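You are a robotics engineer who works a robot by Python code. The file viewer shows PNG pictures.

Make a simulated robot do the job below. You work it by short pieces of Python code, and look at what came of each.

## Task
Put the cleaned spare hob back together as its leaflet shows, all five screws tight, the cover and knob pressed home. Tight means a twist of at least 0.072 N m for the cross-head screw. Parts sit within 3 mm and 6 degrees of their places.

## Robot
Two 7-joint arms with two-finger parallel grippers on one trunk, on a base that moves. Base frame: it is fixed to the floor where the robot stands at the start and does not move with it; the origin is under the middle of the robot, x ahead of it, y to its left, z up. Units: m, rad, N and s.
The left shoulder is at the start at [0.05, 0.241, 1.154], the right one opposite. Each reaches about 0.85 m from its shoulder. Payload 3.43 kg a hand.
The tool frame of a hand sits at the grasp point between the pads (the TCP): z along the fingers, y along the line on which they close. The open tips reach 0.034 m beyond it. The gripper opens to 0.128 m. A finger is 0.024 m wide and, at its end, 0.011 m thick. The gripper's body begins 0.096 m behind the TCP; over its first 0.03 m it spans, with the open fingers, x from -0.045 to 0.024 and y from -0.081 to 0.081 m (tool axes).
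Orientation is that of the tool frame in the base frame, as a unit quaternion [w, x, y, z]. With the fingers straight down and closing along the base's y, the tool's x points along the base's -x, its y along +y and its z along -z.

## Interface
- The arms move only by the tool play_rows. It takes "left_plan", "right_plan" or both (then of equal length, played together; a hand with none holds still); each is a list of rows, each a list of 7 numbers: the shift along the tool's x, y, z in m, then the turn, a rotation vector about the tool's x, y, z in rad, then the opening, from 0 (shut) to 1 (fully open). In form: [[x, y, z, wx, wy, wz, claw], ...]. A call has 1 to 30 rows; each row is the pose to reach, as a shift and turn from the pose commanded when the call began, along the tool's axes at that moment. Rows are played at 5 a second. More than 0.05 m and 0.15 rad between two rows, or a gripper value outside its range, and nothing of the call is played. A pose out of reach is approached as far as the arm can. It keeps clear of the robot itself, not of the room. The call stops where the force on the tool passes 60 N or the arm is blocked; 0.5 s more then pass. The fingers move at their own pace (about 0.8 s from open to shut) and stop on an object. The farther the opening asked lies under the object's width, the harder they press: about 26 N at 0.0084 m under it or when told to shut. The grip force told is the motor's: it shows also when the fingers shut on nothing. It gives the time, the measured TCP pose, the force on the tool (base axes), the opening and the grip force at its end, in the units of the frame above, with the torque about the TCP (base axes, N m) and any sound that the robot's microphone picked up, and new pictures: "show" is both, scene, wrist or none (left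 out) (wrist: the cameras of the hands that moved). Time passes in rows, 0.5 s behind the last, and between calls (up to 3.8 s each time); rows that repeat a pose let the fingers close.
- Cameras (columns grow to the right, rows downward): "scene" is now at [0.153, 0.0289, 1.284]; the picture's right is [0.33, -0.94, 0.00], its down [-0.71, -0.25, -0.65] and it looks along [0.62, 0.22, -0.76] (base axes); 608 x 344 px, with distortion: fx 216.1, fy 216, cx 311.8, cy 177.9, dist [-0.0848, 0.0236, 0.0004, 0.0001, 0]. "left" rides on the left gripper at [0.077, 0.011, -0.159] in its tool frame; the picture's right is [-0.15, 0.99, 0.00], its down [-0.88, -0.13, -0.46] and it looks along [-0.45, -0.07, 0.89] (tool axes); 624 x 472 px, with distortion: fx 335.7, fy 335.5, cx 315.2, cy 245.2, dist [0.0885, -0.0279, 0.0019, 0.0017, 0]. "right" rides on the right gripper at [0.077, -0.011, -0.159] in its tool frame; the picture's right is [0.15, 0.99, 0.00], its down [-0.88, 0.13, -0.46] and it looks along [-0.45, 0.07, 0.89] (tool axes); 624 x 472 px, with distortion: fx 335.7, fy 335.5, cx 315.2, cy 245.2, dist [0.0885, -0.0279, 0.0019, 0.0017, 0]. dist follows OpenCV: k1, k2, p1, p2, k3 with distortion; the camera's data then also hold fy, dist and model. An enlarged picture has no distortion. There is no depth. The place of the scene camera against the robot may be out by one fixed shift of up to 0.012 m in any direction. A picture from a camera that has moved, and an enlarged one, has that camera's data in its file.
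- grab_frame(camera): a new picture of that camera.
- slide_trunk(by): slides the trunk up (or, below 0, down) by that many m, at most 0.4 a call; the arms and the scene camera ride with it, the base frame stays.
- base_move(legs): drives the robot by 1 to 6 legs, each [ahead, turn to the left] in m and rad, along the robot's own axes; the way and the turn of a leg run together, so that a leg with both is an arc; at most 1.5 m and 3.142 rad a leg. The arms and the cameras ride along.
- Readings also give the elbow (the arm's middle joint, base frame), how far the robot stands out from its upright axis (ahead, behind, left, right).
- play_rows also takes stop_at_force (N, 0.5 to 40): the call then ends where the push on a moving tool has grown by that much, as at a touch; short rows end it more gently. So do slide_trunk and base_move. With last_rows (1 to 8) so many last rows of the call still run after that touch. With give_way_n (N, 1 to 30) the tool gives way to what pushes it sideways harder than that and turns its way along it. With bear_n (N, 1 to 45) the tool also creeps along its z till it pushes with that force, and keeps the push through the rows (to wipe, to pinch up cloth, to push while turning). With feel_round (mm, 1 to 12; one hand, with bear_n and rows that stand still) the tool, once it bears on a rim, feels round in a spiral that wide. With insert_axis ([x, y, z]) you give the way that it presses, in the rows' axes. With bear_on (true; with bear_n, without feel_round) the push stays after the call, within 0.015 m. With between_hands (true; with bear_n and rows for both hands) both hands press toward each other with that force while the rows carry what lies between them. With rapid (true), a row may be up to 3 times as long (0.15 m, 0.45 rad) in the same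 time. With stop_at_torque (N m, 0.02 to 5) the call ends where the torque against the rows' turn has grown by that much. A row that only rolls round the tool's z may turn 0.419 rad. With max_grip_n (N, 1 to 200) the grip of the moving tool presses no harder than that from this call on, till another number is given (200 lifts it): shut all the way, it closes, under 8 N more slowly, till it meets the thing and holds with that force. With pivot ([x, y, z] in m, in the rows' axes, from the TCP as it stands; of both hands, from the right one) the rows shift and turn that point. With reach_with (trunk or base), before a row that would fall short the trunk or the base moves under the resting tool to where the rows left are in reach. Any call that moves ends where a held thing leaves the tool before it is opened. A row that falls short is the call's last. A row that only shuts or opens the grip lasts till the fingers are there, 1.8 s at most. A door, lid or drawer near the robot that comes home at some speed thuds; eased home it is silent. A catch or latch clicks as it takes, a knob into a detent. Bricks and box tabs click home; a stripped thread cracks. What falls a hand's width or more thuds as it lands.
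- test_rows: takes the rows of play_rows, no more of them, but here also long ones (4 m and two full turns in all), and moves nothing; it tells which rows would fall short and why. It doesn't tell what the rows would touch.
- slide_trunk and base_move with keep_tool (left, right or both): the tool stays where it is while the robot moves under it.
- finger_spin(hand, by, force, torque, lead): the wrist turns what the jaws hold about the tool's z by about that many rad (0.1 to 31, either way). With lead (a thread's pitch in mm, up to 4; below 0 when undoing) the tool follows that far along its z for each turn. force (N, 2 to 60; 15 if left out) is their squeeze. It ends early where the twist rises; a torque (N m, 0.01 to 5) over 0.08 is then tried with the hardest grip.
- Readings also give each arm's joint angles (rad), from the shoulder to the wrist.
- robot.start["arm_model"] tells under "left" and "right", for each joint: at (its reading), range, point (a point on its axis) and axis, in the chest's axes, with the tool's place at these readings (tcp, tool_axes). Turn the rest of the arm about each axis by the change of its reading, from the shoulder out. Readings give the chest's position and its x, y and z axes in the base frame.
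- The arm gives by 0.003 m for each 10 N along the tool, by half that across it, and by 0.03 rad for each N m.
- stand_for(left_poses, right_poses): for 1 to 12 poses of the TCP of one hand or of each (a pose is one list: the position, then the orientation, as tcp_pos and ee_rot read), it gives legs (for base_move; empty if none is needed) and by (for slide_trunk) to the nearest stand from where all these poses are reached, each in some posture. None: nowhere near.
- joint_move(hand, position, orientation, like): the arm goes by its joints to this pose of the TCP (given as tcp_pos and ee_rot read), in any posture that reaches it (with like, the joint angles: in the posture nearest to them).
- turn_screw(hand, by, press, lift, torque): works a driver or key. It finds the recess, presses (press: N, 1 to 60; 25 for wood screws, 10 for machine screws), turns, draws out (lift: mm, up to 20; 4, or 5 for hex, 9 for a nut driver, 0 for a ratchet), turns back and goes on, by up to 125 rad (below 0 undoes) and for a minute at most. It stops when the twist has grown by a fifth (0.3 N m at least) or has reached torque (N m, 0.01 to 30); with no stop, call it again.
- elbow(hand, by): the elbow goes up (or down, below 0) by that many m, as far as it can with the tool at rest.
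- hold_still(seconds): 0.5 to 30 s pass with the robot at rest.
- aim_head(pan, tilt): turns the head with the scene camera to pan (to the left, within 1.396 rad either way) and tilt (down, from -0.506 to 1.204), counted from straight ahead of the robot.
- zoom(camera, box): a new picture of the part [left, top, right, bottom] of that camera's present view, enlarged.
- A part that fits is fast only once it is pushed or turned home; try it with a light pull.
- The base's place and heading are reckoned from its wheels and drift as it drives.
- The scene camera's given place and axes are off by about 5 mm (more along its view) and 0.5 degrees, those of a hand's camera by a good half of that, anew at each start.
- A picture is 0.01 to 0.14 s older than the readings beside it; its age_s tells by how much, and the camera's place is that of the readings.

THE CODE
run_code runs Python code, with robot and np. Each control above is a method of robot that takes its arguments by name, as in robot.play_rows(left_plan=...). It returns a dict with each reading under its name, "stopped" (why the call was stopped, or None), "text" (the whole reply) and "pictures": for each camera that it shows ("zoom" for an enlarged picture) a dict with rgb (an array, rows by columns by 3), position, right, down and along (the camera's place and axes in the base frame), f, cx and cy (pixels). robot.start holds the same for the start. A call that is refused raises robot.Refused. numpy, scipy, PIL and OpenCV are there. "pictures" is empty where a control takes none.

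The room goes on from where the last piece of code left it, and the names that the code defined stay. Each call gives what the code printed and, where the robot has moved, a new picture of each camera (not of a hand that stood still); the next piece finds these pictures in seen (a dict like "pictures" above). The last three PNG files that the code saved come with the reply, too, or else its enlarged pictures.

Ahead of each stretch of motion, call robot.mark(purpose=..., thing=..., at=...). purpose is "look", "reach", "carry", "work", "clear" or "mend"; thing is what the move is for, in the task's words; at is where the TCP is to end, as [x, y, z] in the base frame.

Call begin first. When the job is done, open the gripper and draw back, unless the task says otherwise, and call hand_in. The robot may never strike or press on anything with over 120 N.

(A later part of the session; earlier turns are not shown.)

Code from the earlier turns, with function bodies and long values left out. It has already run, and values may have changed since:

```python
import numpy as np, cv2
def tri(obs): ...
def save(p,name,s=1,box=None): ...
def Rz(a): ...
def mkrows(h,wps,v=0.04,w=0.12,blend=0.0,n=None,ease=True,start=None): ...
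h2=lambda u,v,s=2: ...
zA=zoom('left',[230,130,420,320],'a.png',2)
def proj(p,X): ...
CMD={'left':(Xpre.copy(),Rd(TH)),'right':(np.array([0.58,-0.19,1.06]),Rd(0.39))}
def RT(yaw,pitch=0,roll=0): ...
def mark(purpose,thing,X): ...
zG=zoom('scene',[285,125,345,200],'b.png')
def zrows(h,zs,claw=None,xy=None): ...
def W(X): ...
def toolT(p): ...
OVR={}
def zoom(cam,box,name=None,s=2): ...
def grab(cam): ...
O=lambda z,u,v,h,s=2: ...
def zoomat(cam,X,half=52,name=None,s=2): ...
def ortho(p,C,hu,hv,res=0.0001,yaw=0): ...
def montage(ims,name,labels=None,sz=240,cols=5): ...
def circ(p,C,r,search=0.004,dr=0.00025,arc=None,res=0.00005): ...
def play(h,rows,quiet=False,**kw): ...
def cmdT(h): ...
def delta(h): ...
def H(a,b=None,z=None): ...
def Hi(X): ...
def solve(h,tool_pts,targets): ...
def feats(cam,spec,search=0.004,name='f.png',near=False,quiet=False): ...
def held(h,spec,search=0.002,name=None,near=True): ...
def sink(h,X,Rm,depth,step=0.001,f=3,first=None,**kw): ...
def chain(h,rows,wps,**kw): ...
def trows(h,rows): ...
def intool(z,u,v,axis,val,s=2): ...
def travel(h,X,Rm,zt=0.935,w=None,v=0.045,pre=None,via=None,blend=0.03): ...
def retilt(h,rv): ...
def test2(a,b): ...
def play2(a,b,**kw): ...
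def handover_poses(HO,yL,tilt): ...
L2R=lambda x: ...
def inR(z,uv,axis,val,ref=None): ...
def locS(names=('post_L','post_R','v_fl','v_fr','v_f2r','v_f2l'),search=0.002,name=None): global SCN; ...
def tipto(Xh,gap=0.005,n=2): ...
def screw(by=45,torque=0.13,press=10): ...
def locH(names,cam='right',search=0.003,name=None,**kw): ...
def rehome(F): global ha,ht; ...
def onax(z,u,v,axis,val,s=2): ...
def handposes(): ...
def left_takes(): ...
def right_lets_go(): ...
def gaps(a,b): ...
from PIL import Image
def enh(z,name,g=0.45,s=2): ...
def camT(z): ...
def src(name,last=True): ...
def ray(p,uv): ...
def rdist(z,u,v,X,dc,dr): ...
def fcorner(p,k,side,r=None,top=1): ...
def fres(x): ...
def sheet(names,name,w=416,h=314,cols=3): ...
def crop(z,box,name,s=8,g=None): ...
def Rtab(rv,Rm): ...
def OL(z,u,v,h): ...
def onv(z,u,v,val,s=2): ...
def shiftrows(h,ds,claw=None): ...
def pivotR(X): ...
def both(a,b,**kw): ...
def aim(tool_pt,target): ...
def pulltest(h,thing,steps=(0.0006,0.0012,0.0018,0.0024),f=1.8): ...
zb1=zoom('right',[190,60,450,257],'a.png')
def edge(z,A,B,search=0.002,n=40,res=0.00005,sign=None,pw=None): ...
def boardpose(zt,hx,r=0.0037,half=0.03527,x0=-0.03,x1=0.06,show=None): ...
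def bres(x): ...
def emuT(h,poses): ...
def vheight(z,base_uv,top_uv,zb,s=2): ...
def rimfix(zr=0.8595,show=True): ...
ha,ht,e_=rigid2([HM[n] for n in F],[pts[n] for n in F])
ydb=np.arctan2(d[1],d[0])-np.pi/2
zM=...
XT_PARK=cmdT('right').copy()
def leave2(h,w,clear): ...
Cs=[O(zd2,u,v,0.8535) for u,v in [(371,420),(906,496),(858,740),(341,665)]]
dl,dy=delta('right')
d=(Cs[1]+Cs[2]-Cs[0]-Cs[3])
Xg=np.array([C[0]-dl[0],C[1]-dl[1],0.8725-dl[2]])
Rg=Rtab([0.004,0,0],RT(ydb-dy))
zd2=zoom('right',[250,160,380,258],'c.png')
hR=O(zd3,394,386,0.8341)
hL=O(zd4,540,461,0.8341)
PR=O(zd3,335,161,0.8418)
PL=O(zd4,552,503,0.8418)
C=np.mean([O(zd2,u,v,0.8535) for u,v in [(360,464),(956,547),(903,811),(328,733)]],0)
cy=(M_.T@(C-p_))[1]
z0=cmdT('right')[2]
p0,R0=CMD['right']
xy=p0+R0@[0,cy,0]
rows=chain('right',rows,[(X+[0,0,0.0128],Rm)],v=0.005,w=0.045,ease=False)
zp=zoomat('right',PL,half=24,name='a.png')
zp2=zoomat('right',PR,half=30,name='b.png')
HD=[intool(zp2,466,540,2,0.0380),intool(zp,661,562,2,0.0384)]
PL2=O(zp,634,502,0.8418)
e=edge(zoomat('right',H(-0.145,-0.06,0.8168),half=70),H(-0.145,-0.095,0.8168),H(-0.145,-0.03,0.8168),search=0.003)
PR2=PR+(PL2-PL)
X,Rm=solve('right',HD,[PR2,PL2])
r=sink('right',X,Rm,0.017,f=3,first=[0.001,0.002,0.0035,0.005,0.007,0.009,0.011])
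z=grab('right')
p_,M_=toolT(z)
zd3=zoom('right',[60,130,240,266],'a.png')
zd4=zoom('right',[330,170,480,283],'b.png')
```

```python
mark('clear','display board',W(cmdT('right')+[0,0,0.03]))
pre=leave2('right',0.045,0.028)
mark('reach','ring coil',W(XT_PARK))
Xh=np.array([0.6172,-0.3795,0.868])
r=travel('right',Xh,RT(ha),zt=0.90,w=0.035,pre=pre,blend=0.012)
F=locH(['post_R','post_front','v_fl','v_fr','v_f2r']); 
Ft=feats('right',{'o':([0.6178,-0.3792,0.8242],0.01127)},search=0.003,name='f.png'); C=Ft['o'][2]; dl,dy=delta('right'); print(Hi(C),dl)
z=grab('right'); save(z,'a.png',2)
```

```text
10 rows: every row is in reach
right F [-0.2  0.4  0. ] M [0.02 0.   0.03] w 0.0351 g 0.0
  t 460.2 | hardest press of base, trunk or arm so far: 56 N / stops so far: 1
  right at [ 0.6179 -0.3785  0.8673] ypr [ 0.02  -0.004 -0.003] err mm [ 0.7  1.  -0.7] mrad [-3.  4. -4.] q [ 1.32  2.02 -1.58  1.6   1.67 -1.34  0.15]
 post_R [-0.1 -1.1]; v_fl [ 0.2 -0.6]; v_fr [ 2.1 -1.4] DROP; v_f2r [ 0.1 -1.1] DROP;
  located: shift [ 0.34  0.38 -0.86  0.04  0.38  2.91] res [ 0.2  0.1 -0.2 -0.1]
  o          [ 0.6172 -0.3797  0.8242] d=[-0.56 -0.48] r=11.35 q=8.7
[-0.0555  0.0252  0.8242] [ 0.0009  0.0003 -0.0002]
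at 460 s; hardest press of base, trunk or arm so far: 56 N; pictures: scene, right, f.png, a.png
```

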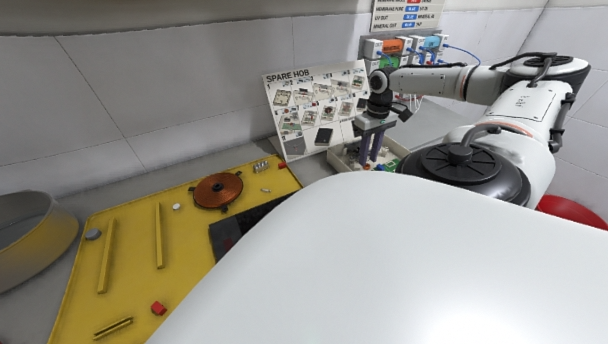

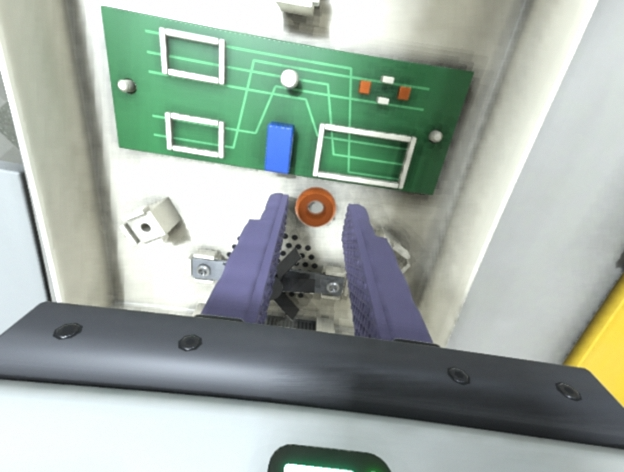

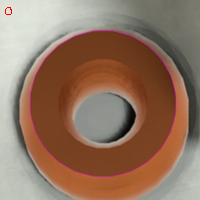

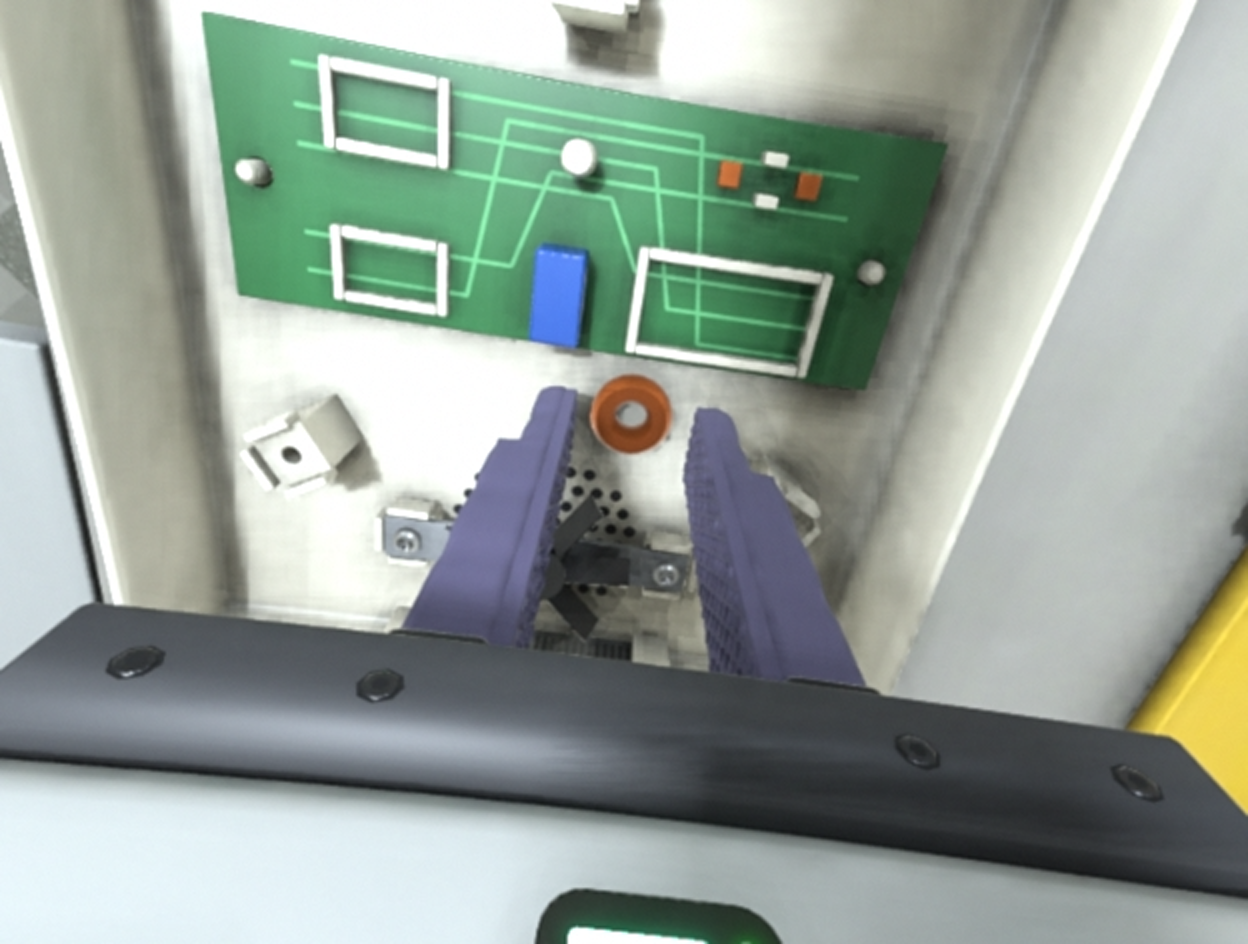

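```python
F=locH(['post_R','v_fl'],search=0.002)
def orthoH(z,a,b,zz,ha_,hb_,res=0.0001,step=0.005):
    im=ortho(z,H(a,b,zz),ha_,hb_,res,yaw=ha).copy(); return im
zN={'capF':zoomat('right',H(-0.130,-0.052,0.82),half=52),'capB':zoomat('right',H(-0.090,-0.052,0.82),half=52),'post':zoomat('right',H(-0.128,0,0.828),half=40),'fuse':zoomat('right',H(-0.130,0.052,0.82),half=45),'sink':zoomat('right',H(-0.093,0.049,0.82),half=70)}
def rectfit(z,C,yaw,hx,hy,search=0.002,frac=0.8,sign=None):
    "four edges of a rectangle on the plane through C: centre, yaw, half sizes"
    R_=Rz(yaw); E={}
    for k,(p,q) in {'x+':([hx,-hy*frac],[hx,hy*frac]),'x-':([-hx,hy*frac],[-hx,-hy*frac]),'y+':([hx*frac,hy],[-hx*frac,hy]),'y-':([-hx*frac,-hy],[hx*frac,-hy])}.items():
        e=edge(z,C+R_@np.r_[p,0],C+R_@np.r_[q,0],search=search,sign=sign); E[k]=[R_.T@(x-C) for x in e]
    m=lambda k,i:(E[k][0][i]+E[k][1][i])/2
    sl=[-(E[k][1][0]-E[k][0][0])/(E[k][1][1]-E[k][0][1]) for k in('x+','x-')]+[(E[k][1][1]-E[k][0][1])/(E[k][1][0]-E[k][0][0]) for k in('y+','y-')]
    w=np.array([hy,hy,hx,hx])**2
    return C+R_@[(m('x+',0)+m('x-',0))/2,(m('y+',1)+m('y-',1))/2,0],yaw+np.dot(sl,w)/w.sum(),(m('x+',0)-m('x-',0))/2,(m('y+',1)-m('y-',1))/2
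for S_ in (zM,zN):
    for k,a,b,hx,hy in (('capF',-0.130,-0.052,0.0107,0.0163),('capB',-0.090,-0.052,0.0107,0.0163),('sink',-0.093,0.049,0.0155,0.0283)):
        c,y,sx,sy=rectfit(S_[k],H(a,b,0.8198),ha,hx,hy,sign=1); print(k,(Hi(c)*1000).round(2),round((y-ha)*1000,1),round(sx*2000,2),round(sy*2000,2))
    X_,rr,q,im=circ(S_['post'],H(-0.128,0,0.827),0.0042,0.003); print('post',(Hi(X_)*1000).round(2),rr,q)
zf_=zM['fuse']
print('clips',Hi(O(zf_,702,330,0.823)),Hi(O(zf_,625,645,0.823)),'stops',Hi(O(zf_,343,432,0.8195)),Hi(O(zf_,940,535,0.8195)))
print('clip inner',Hi(O(zf_,690,378,0.823)),Hi(O(zf_,635,603,0.823)),'stop inner',Hi(O(zf_,422,445,0.8195)),Hi(O(zf_,860,520,0.8195)),'stop outer',Hi(O(zf_,262,418,0.8195)),Hi(O(zf_,1022,550,0.8195)))
montage([orthoH(zN['capF'],-0.130,-0.052,0.8198,0.02,0.02),orthoH(zN['capB'],-0.090,-0.052,0.8198,0.02,0.02),im],'a.png',sz=400,cols=3)
```

```text
post_R [-0.1 -1.1]; v_fl [ 0.2 -0.6];
  located: shift [ 0.36  0.38 -0.87  0.04  0.39  2.99] res [ 0.2  0.1 -0.2 -0.1]
capF [-129.45  -51.86  819.8 ] 2.0 21.15 33.87
capB [-89.37 -51.85 819.8 ] 0.0 21.55 33.9
sink [-92.29  48.82 819.8 ] 0.9 31.88 57.93
post [-127.5     0.15  827.  ] 0.004592945376295324 11.198945671531662
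capF [-129.51  -51.8   819.8 ] 0.8 21.12 33.8
capB [-89.39 -51.8  819.8 ] 0.9 21.48 33.8
sink [-92.34  48.8  819.8 ] 0.7 31.79 57.8
post [-127.54    0.22  827.  ] 0.004594598291512088 11.404589051997545
clips [-0.1347  0.0529  0.823 ] [-0.1244  0.0529  0.823 ] stops [-0.1295  0.0418  0.8195] [-0.1296  0.0639  0.8195]
clip inner [-0.1332  0.0529  0.823 ] [-0.1258  0.0529  0.823 ] stop inner [-0.1296  0.0447  0.8195] [-0.1296  0.0609  0.8195] stop outer [-0.1295  0.0388  0.8195] [-0.1296  0.067   0.8195]
at 460 s; hardest press of base, trunk or arm so far: 56 N; pictures: a.png
```

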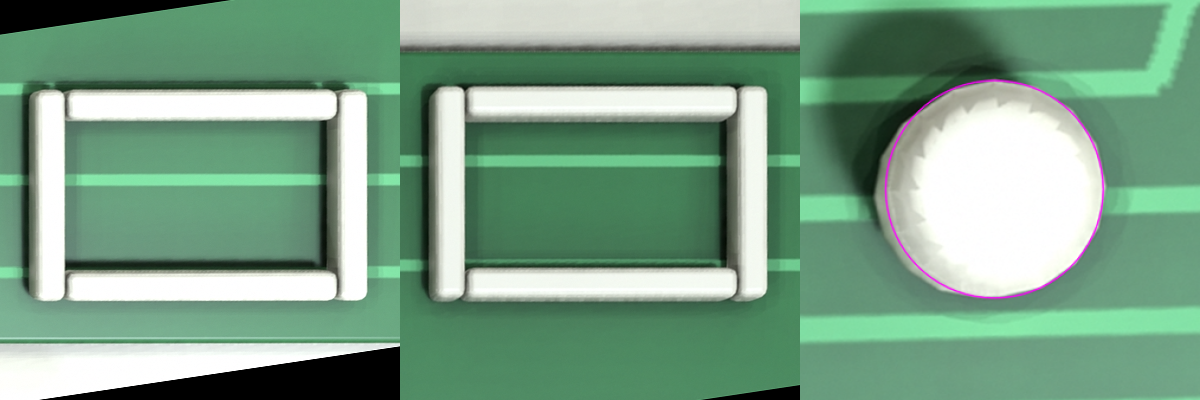

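```python
TG={'post':(-0.1275,0.0003),'capF':(-0.1295,-0.0521),'capB':(-0.0895,-0.0521),'sink':(-0.0925,0.0490),'fuse':(-0.1295,0.0529)}
dl,dy=delta('right')
Xg=np.array([C[0]-dl[0],C[1]-dl[1],0.8472-dl[2]])
rows=mkrows('right',[(W(Xg+[0,0,0.012]),None,None),(W(Xg),None,None)],v=0.007,blend=0.004,start=CMD['right'])
r=play('right',rows,stop_at_force=3)
z=grab('right'); OVR.clear(); z=grab('right'); p_,M_=toolT(z); ztop=p_[2]-0.8242; print(ztop)
s=held('right',{'o':([0,0,ztop],0.01127)},near=False,search=0.002)['o']
mark('carry','ring coil',W(H(*TG['post'],0.853)))
p0,R0=CMD['right']; z0=cmdT('right')[2]; xy=p0+R0@[s[0],s[1],0]
rows=zrows('right',[z0],xy=xy)+zrows('right',[z0],claw=0.0,xy=xy)+zrows('right',[z0+0.003,z0+0.011,z0+0.021],claw=0.0,xy=xy)
Xp=H(*TG['post'],0.869)
rows=chain('right',rows,[(cmdT('right')+[-0.012,-0.004,0.028],None),(Xp+[0.006,0.002,0.005],None),(Xp,None)],v=0.025,blend=0.008)
assert trows('right',rows); r=play('right',rows,max_grip_n=15)
F=locH(['post_R','post_front','v_fl','v_fr','v_f2l'])
z=grab('right'); p_,M_=toolT(z); Ft=feats('right',{'o':(p_+M_@[0,0,ztop],0.01127)},search=0.002,name='f.png'); print(Hi(Ft['o'][2]))
zt2=zoom('right',[255,160,385,258],'b.png')
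```

```text
right F [ 0.1 -0.  -1. ] M [-0.05  0.02 -0.05] w 0.0351 g 0.0
  t 461.5 | hardest press of base, trunk or arm so far: 56 N / stops so far: 1
  right at [ 0.6176 -0.3792  0.8473] ypr [ 0.02  -0.003 -0.004] err mm [ 1.2  0.8 -0.2] mrad [-4.  3. -3.] q [ 1.31  2.01 -1.64  1.6   1.67 -1.27  0.15]
0.022832575407900957
{'o': [0.16, -0.67, 22.84]}
10 rows: every row is in reach
right F [ 0.1 -1.3 -0.1] M [-0.02  0.02  0.01] w 0.0246 g 14.7
  t 464.7 | hardest press of base, trunk or arm so far: 56 N / stops so far: 1
  right at [ 0.5466 -0.4064  0.868 ] ypr [ 0.031 -0.003 -0.004] err mm [ 0.8 -0.1 -1. ] mrad [-4.  3.  7.] q [ 1.34  2.25 -1.64  1.77  1.66 -1.3   0.07]
 post_R [-3.5  0.6] DROP; post_front [-0.4 -0.9]; v_fl [ 0.  -0.7]; v_fr [-0.  -0.5]; v_f2l [ 0.  -0.7];
  located: shift [ 0.5   1.   -0.33 -0.17  0.64 -1.51] res [ 0.1  0.2  0.2 -0.1 -0.7  0.   0.4 -0.1]
  o          [ 0.5469 -0.4065  0.8454] d=[-0.04 -0.28] r=11.32 q=7.4
[-0.1265  0.0001  0.8454]
at 465 s; hardest press of base, trunk or arm so far: 56 N; pictures: scene, right, f.png, b.png
```

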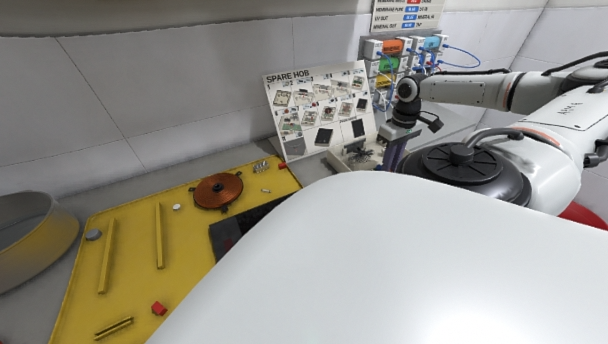

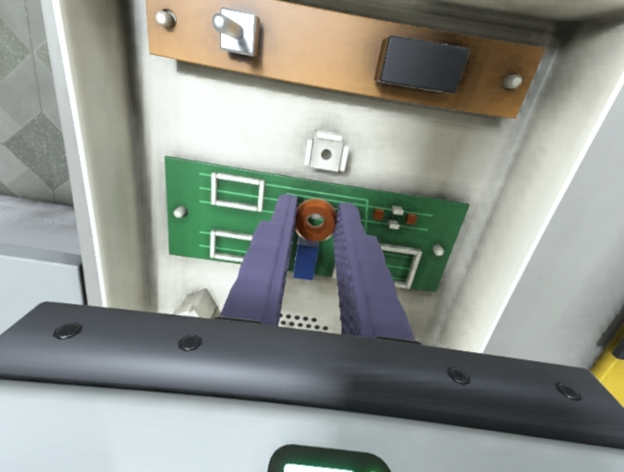

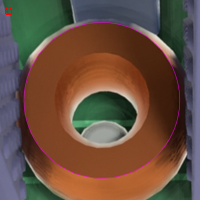

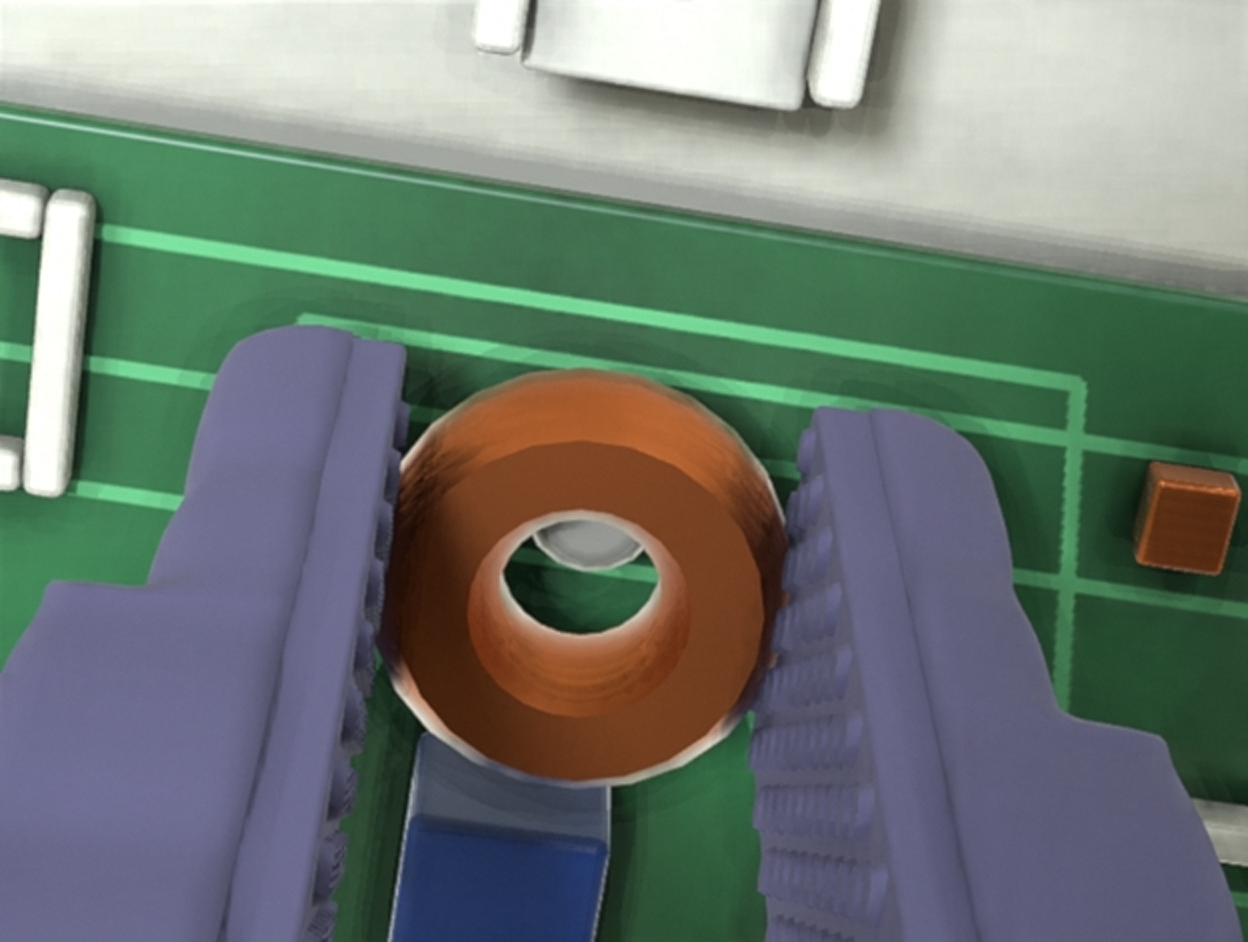

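```python
SR=M_.T@(Ft['o'][2]-p_)
X=aim(SR,H(TG['post'][0]-0.0002,TG['post'][1],0.8298))
r=sink('right',X,None,0.019,f=3,first=[0.001,0.003,0.005,0.007,0.009,0.011,0.013])
F=locH(['post_front','v_fl','v_fr','v_f2l']) if False else None
z=grab('right'); p_,M_=toolT(z); print(Hi(p_+M_@SR))
zt2=zoom('right',[255,160,385,258],'b.png')
```

```text
off mm [ -1.25   0.2  -15.64]
right F [ 0.3 -0.3  0.4] M [-0.04  0.03  0.04] w 0.0246 g 14.2
  t 467.2 | hardest press of base, trunk or arm so far: 56 N / stops so far: 1 / stopped in row 10 (right hand): the force on the tool changed by as much as was asked; the commanded pose now lies on the row's line, as far along as the tool got
  right at [ 0.5456 -0.4061  0.8546] ypr [ 0.03  -0.003 -0.004] err mm [ 1.  -0.1  0. ] mrad [-4.  2.  7.] q [ 1.34  2.24 -1.69  1.76  1.66 -1.25  0.07]
  sank to 0.8546
[-0.1284  0.0001  0.8326]
at 467 s; hardest press of base, trunk or arm so far: 56 N; pictures: scene, right, b.png
```

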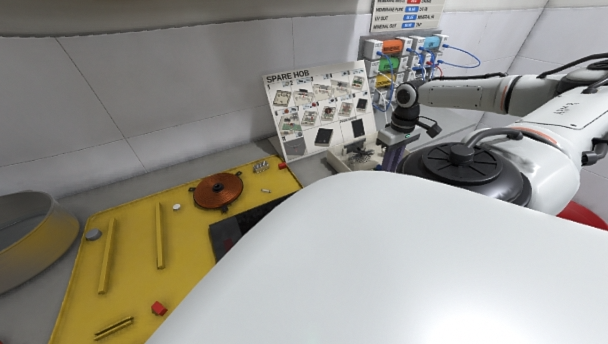

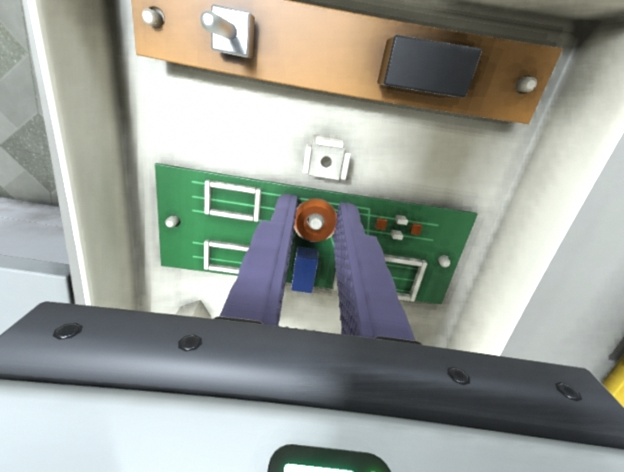

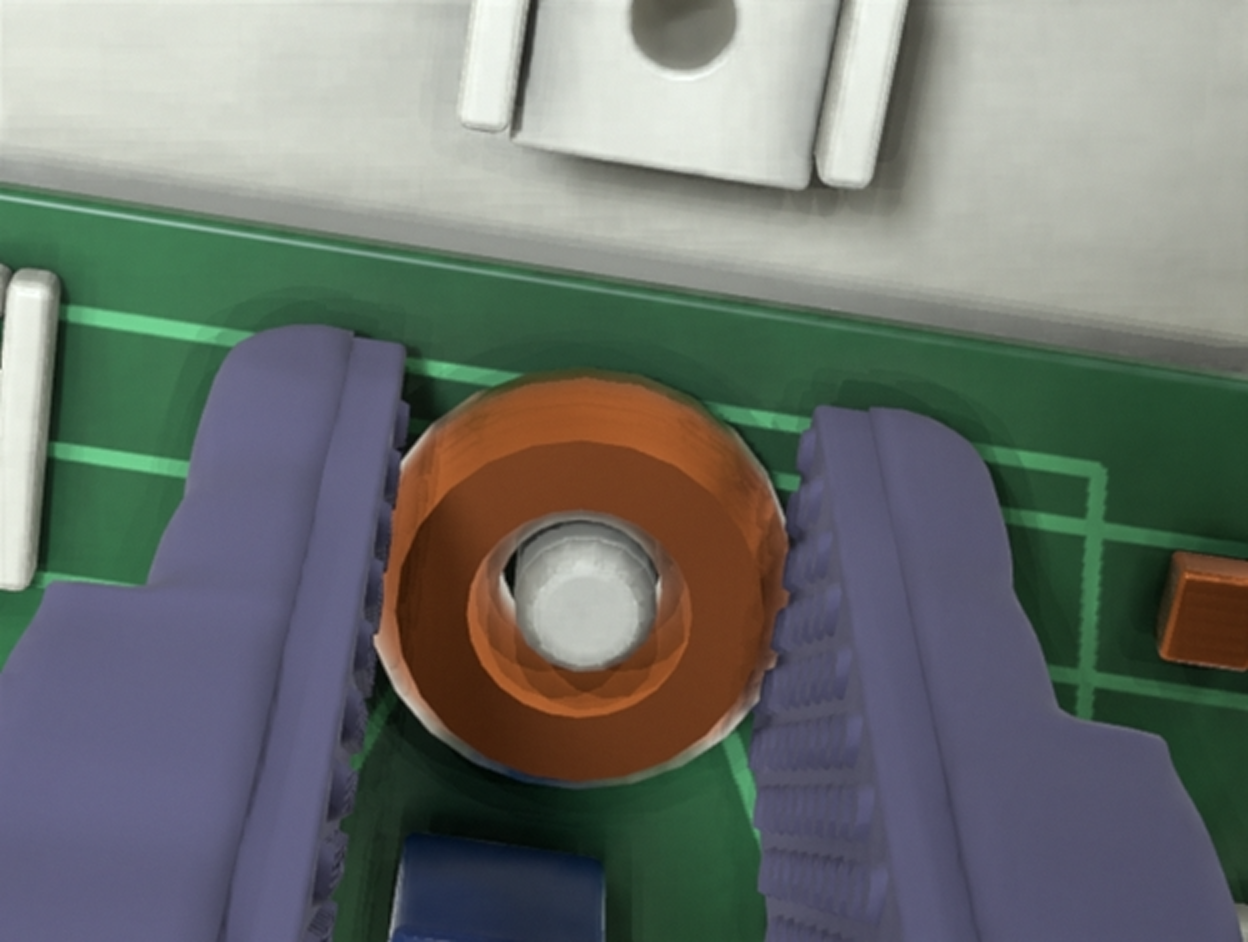

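```python
F=locH(['post_front','v_fl','v_fr','v_f2l','post_R'],search=0.002) if False else None
mark('work','ring coil',W(cmdT('right')+[0,0,-0.002]))
r=sink('right',cmdT('right'),None,0.006,f=8)
z=grab('right'); p_,M_=toolT(z); print(Hi(p_+M_@SR))
zt3=zoom('right',[255,160,385,258],'b.png')
```

```text
right F [-0.3 -0.7  0.6] M [-0.02  0.02 -0.02] w 0.0246 g 14.5
  t 468.9 | hardest press of base, trunk or arm so far: 56 N / stops so far: 1 / stopped in row 6 (right hand): the force on the tool changed by as much as was asked; the commanded pose now lies on the row's line, as far along as the tool got
  right at [ 0.5456 -0.406   0.8545] ypr [ 0.03  -0.002 -0.004] err mm [0.9 0.1 0. ] mrad [-4.  2.  7.] q [ 1.34  2.24 -1.69  1.76  1.66 -1.25  0.07]
  sank to 0.8545
[-0.1284  0.0002  0.8325]
at 469 s; hardest press of base, trunk or arm so far: 56 N; pictures: scene, b.png
```

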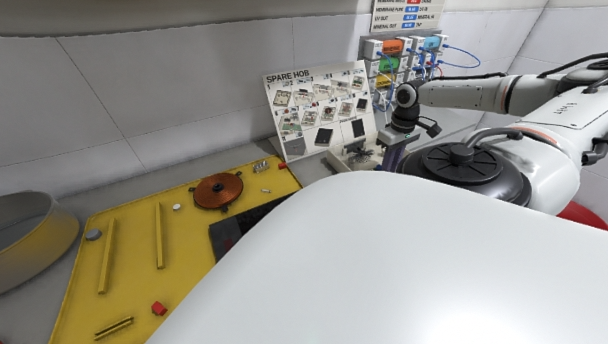

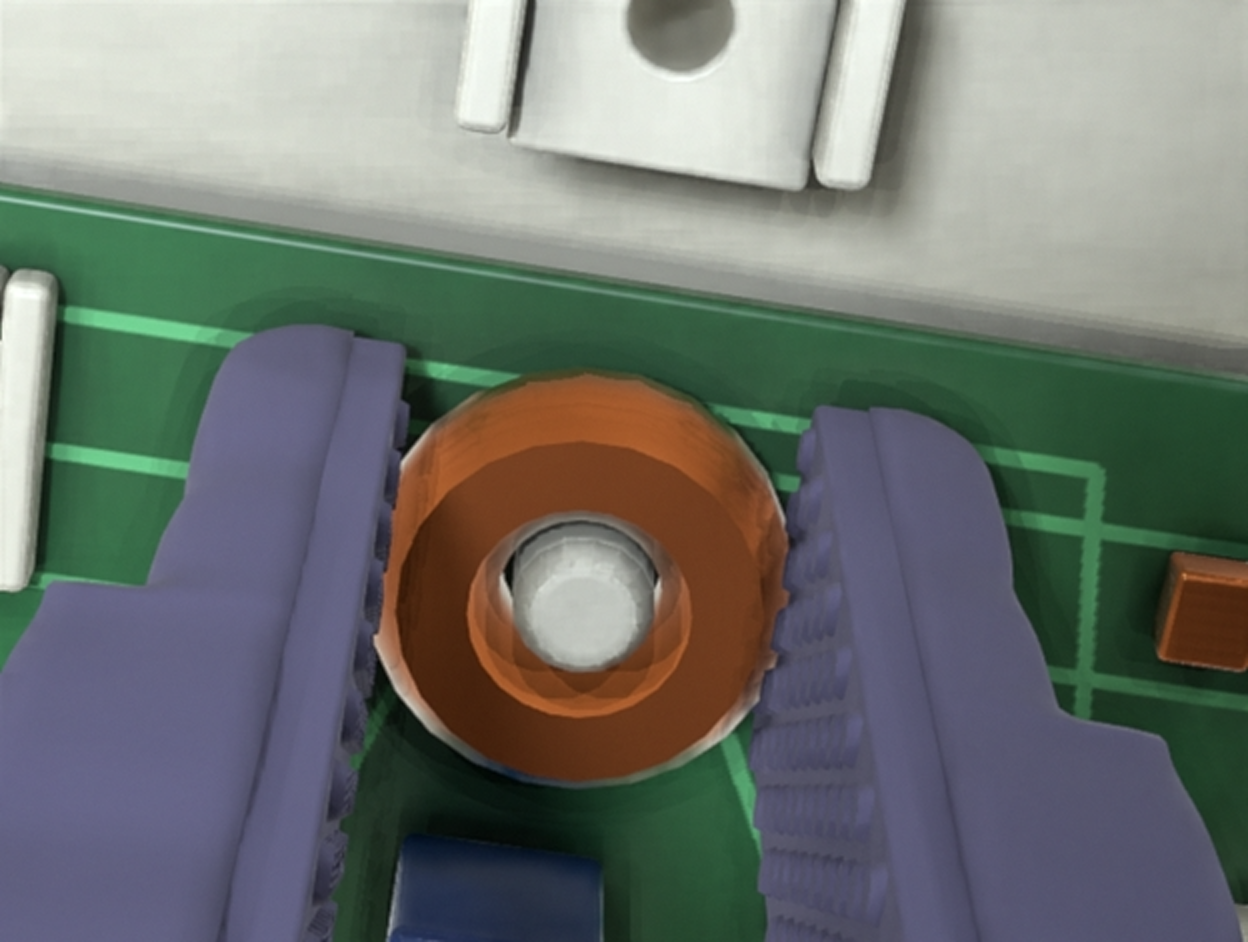

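```python
F=locH(['post_front','v_fl','v_fr','v_f2l','post_R','pinM_R','pinM_L'],search=0.002) if False else None
try: F=locH(['post_front','pinM_R','pinM_L','v_fl','v_fr'],search=0.002,name='f.png')
except Exception as e: print('loc',e)
zt3=zoom('right',[255,160,385,258]); z=grab('right'); p_,M_=toolT(z); print('top',Hi(p_+M_@SR))
print(tri([(zM['fuse'],h2(123,145,2)),(zt3,h2(1095,473,2))]),tri([(zM['fuse'],h2(119,275,2)),(zt3,h2(1092,527,2))]),tri([(zM['fuse'],h2(110,597,2)),(zt3,h2(1083,681,2))]))
zA_=zoom('right',[140,150,260,280],'a.png'); zB_=zoom('right',[400,195,500,310],'b.png')
```

```text
post_front [-0.8 -0.2]; pinM_R [-0.6 -0. ]; pinM_L [-0.6  0. ]; v_fl [-0.7  0. ] DROP; v_fr [-3.5 -1.1] DROP;
  located: shift [ 0.84  0.33 -0.01 -0.9   0.65 -0.79] res [ 0.2  0.7 -0.3 -0.3  0.1 -0.5]
top [-0.1277  0.0003  0.8324]
(array([ 0.5353, -0.3747,  0.8198]), [0.0001, 0.0001]) (array([ 0.5393, -0.3738,  0.8188]), [0.0001, 0.0001]) (array([ 0.5497, -0.3718,  0.8198]), [0.0001, 0.0001])
at 469 s; hardest press of base, trunk or arm so far: 56 N; pictures: f.png, a.png, b.png
```

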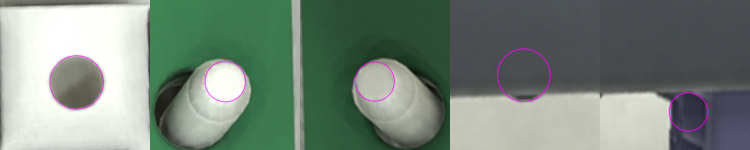

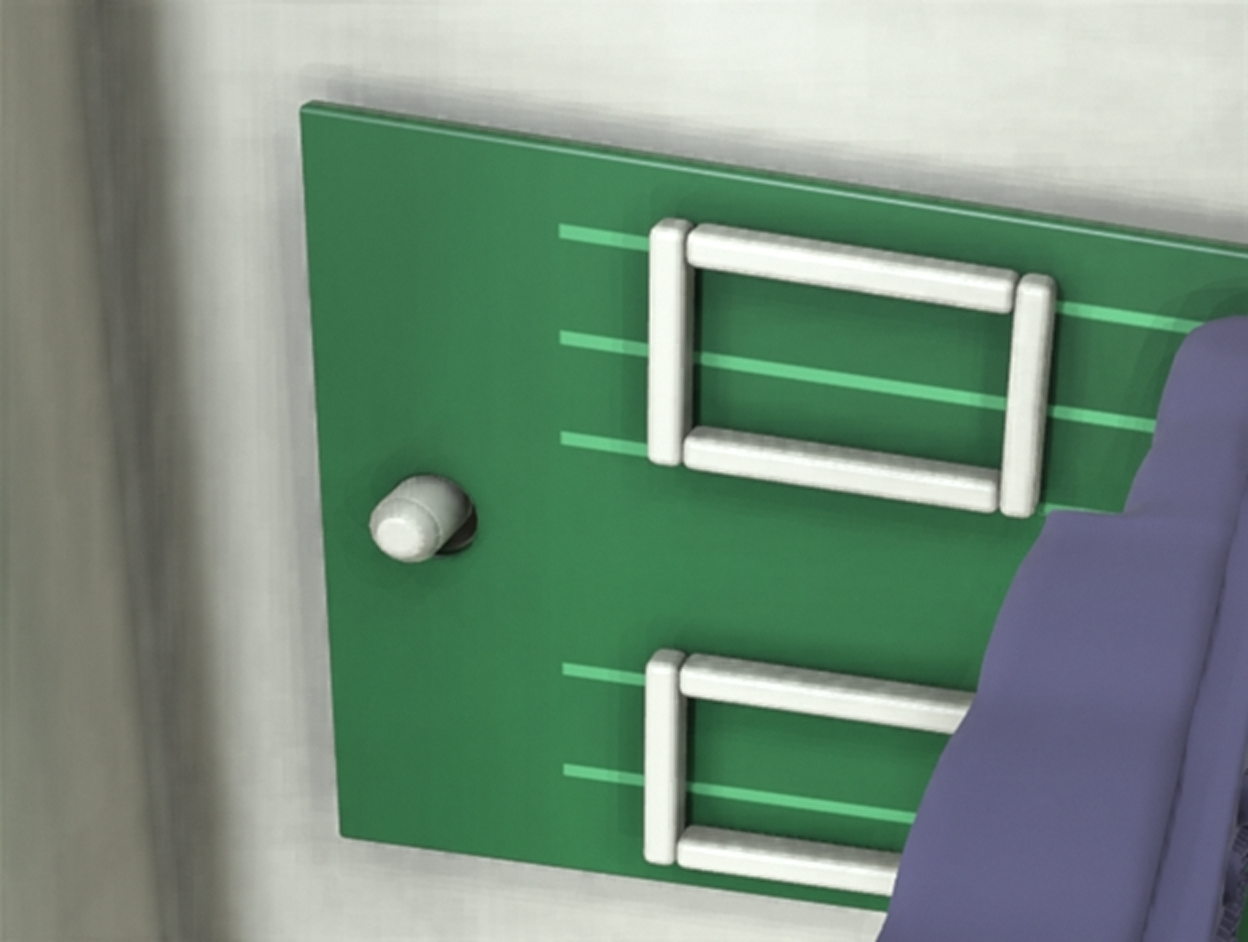

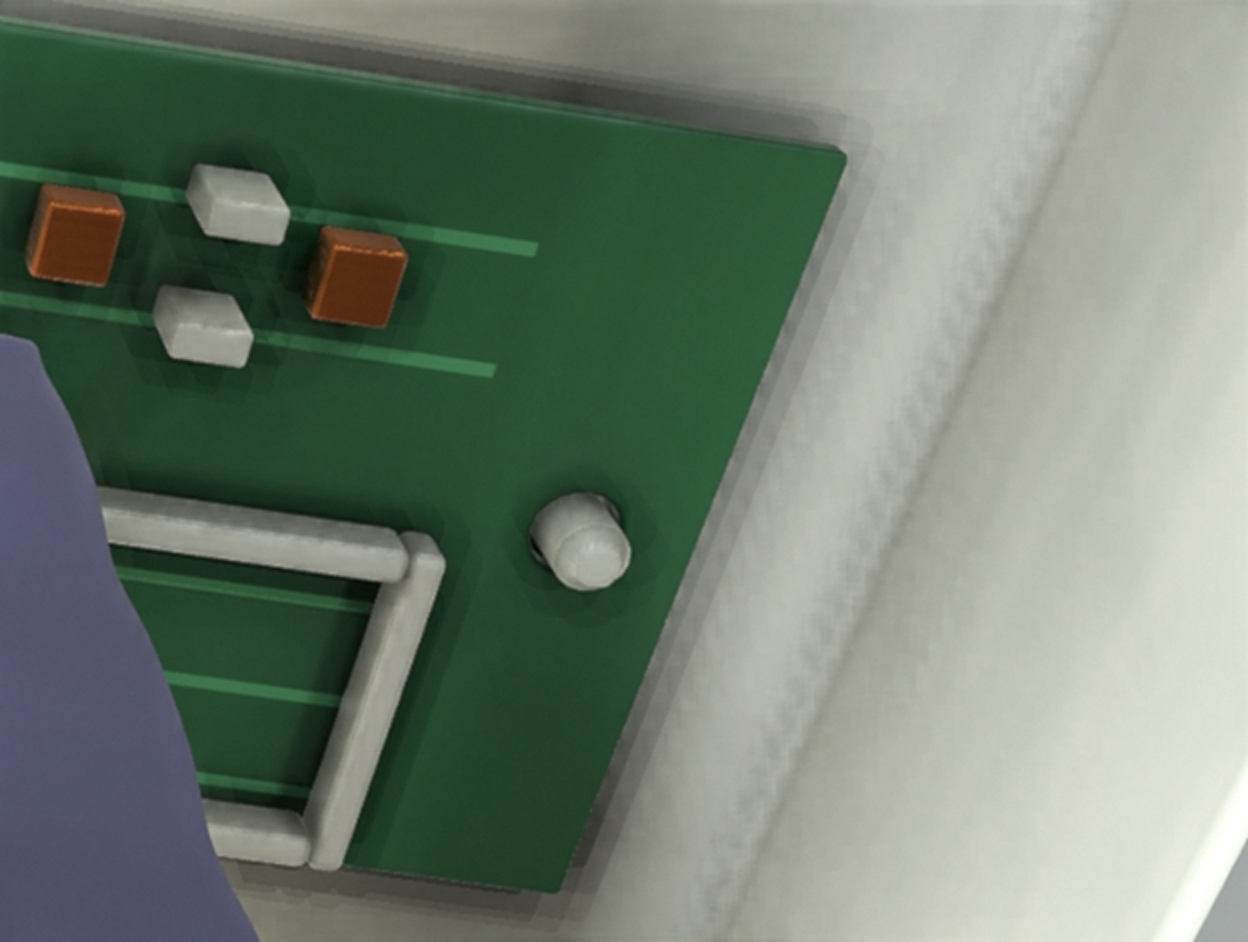

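```python
for zz in (0.8165,0.8175,0.8185,0.8195):
    A=O(zA_,301,108,zz); B=O(zB_,847,158,zz); A2=O(zA_,340,836,zz); B2=O(zB_,559,892,zz)
    print(zz,np.linalg.norm(A-B).round(4),np.linalg.norm(A2-B2).round(4),np.linalg.norm(A-A2).round(4),Hi(A),Hi(B),'trace ends',np.linalg.norm(O(zA_,560,231,zz)-O(zB_,537,249,zz)).round(4))
print('tray view', np.linalg.norm(O(zb1,433,109,0.8067)-O(zb1,945,190,0.8067)), (O(zb1,861,344,0.8067)-O(zb1,945,190,0.8067)))
print('pin R',vheight(zA_,(438,512),(396,536),0.8175), 'pin L',vheight(zB_,(574,538),(598,565),0.8175))
Image.new('RGB',(8,8)).save('x.png')
```

```text
0.8165 0.1972 0.1976 0.0699 [-0.1435 -0.0979  0.8165] [-0.1434  0.0993  0.8165] trace ends 0.1553
0.8175 0.1962 0.1966 0.0696 [-0.1438 -0.0975  0.8175] [-0.1437  0.0987  0.8175] trace ends 0.1545
0.8185 0.1952 0.1956 0.0692 [-0.1441 -0.097   0.8185] [-0.144   0.0982  0.8185] trace ends 0.1537
0.8195 0.1942 0.1946 0.0689 [-0.1444 -0.0966  0.8195] [-0.1444  0.0977  0.8195] trace ends 0.153
tray view 0.06943183273816197 [ 0.0213 -0.0067  0.    ]
pin R (array([ 0.5661, -0.4936,  0.8175]), array([ 0.5655, -0.4944,  0.8247])) pin L (array([ 0.5627, -0.3172,  0.8175]), array([ 0.5624, -0.3169,  0.8223]))
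at 469 s; hardest press of base, trunk or arm so far: 56 N; pictures: x.png
```

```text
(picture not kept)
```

```python
OVR.clear()
zs1=zoom('scene',[245,152,300,200],'a.png')
def view_(z,C,hu,hv,name,res=0.0002):
    im=ortho(z,np.array(C,float),hu,hv,res).copy(); 
    for k in np.arange(-hu,hu+1e-9,0.02): cv2.line(im,(0,int((hu-k)/res)),(im.shape[1],int((hu-k)/res)),(0,0,255),1)
    for k in np.arange(-hv,hv+1e-9,0.02): cv2.line(im,(int((hv-k)/res),0),(int((hv-k)/res),im.shape[0]),(0,0,255),1)
    save(im,name)
view_(zA,[0.76,-0.06,0.823],0.1,0.1,'b.png')
view_(zG,[0.76,-0.06,0.823],0.1,0.1,'c.png')
```

```text
at 469 s; hardest press of base, trunk or arm so far: 56 N; pictures: a.png, b.png, c.png
```

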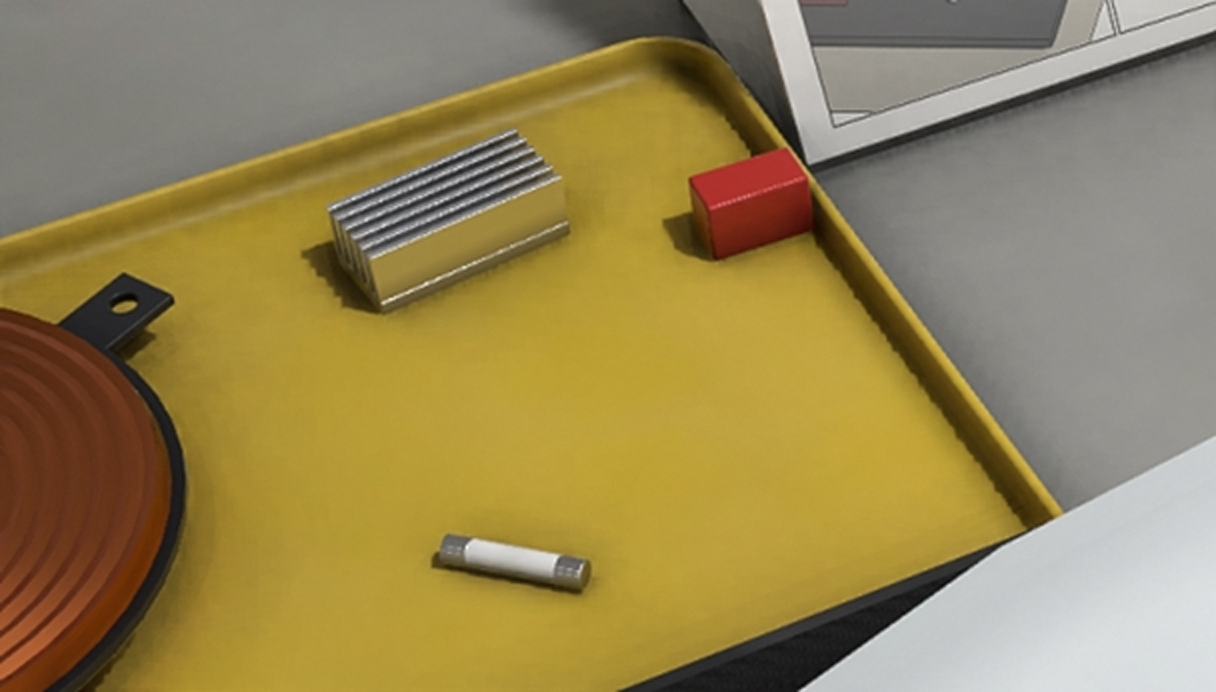

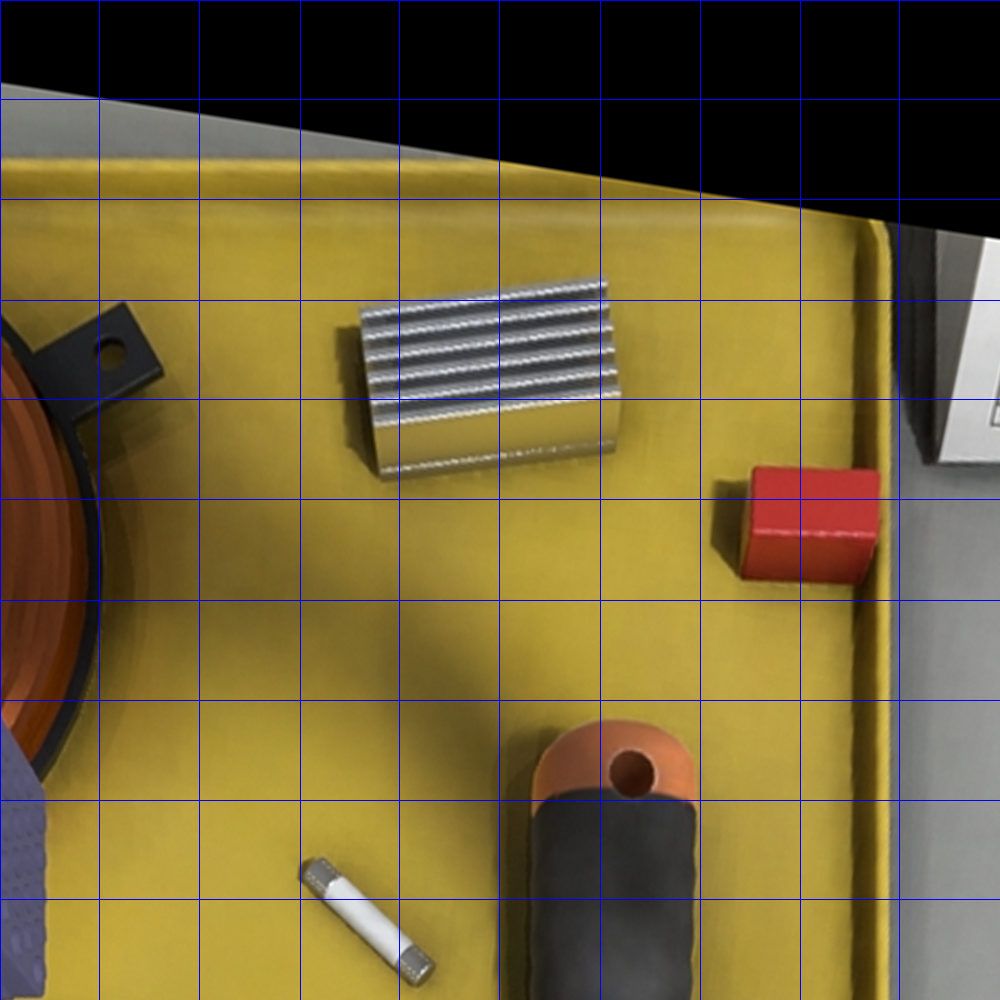

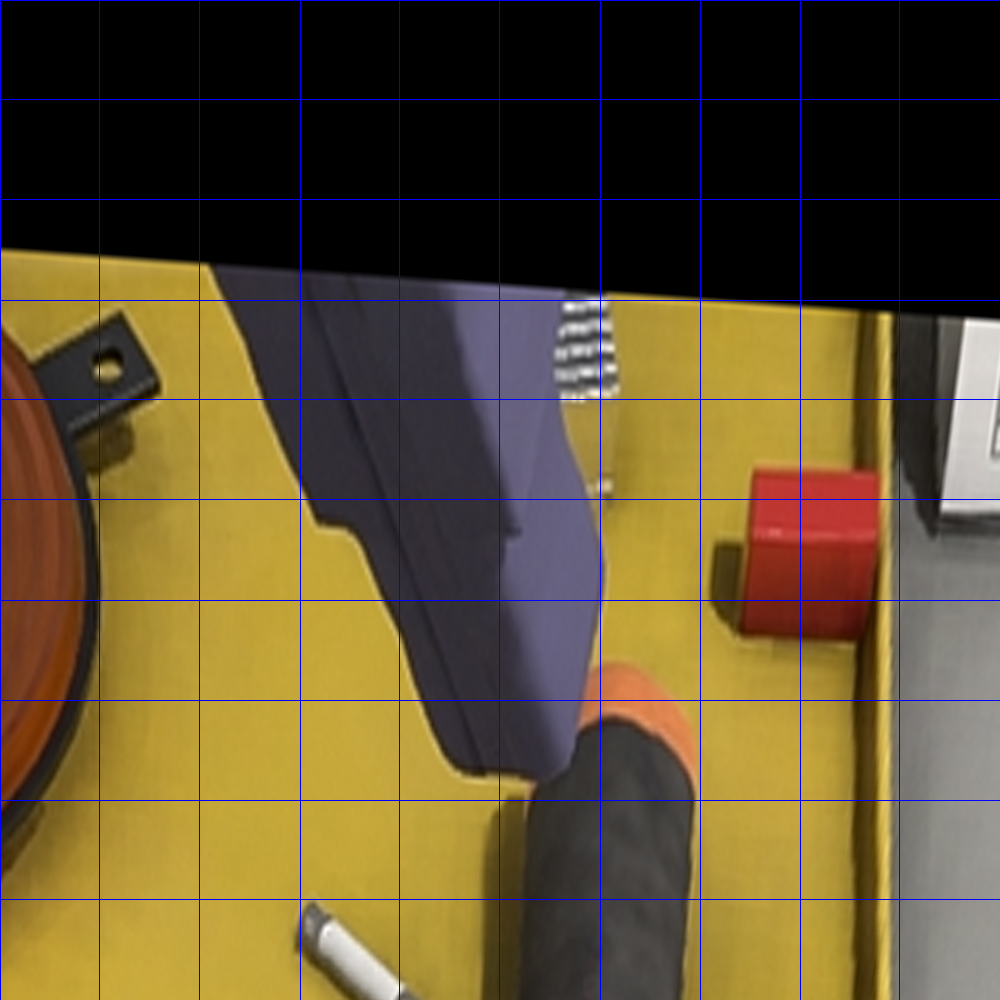

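```python
mark('clear','ring coil',W(cmdT('right')+[0,0,0.03]))
pre=leave2('right',0.033,0.026)
mark('reach','heat sink',W([0.790,-0.068,0.847]))
r=travel('right',[0.790,-0.068,0.868],RT(0.119),zt=0.915,w=0.061,pre=pre,blend=0.02)
zh1=zoom('right',[235,140,405,268],'a.png')
zs1=zoom('scene',[245,152,300,200],'b.png')
```

```text
16 rows: every row is in reach
right F [-0.8 -1.5  0. ] M [ 0.02  0.01 -0.03] w 0.0616 g 0.0
  t 473.4 | hardest press of base, trunk or arm so far: 56 N / stops so far: 1
  right at [ 0.7903 -0.0663  0.8664] ypr [0.117 0.001 0.001] err mm [ 0.3  1.7 -1.6] mrad [ 1. -1. -2.] q [ 1.28  1.07 -1.24  1.14  1.41 -1.58  0.53]
at 473 s; hardest press of base, trunk or arm so far: 56 N; pictures: scene, right, a.png, b.png
```

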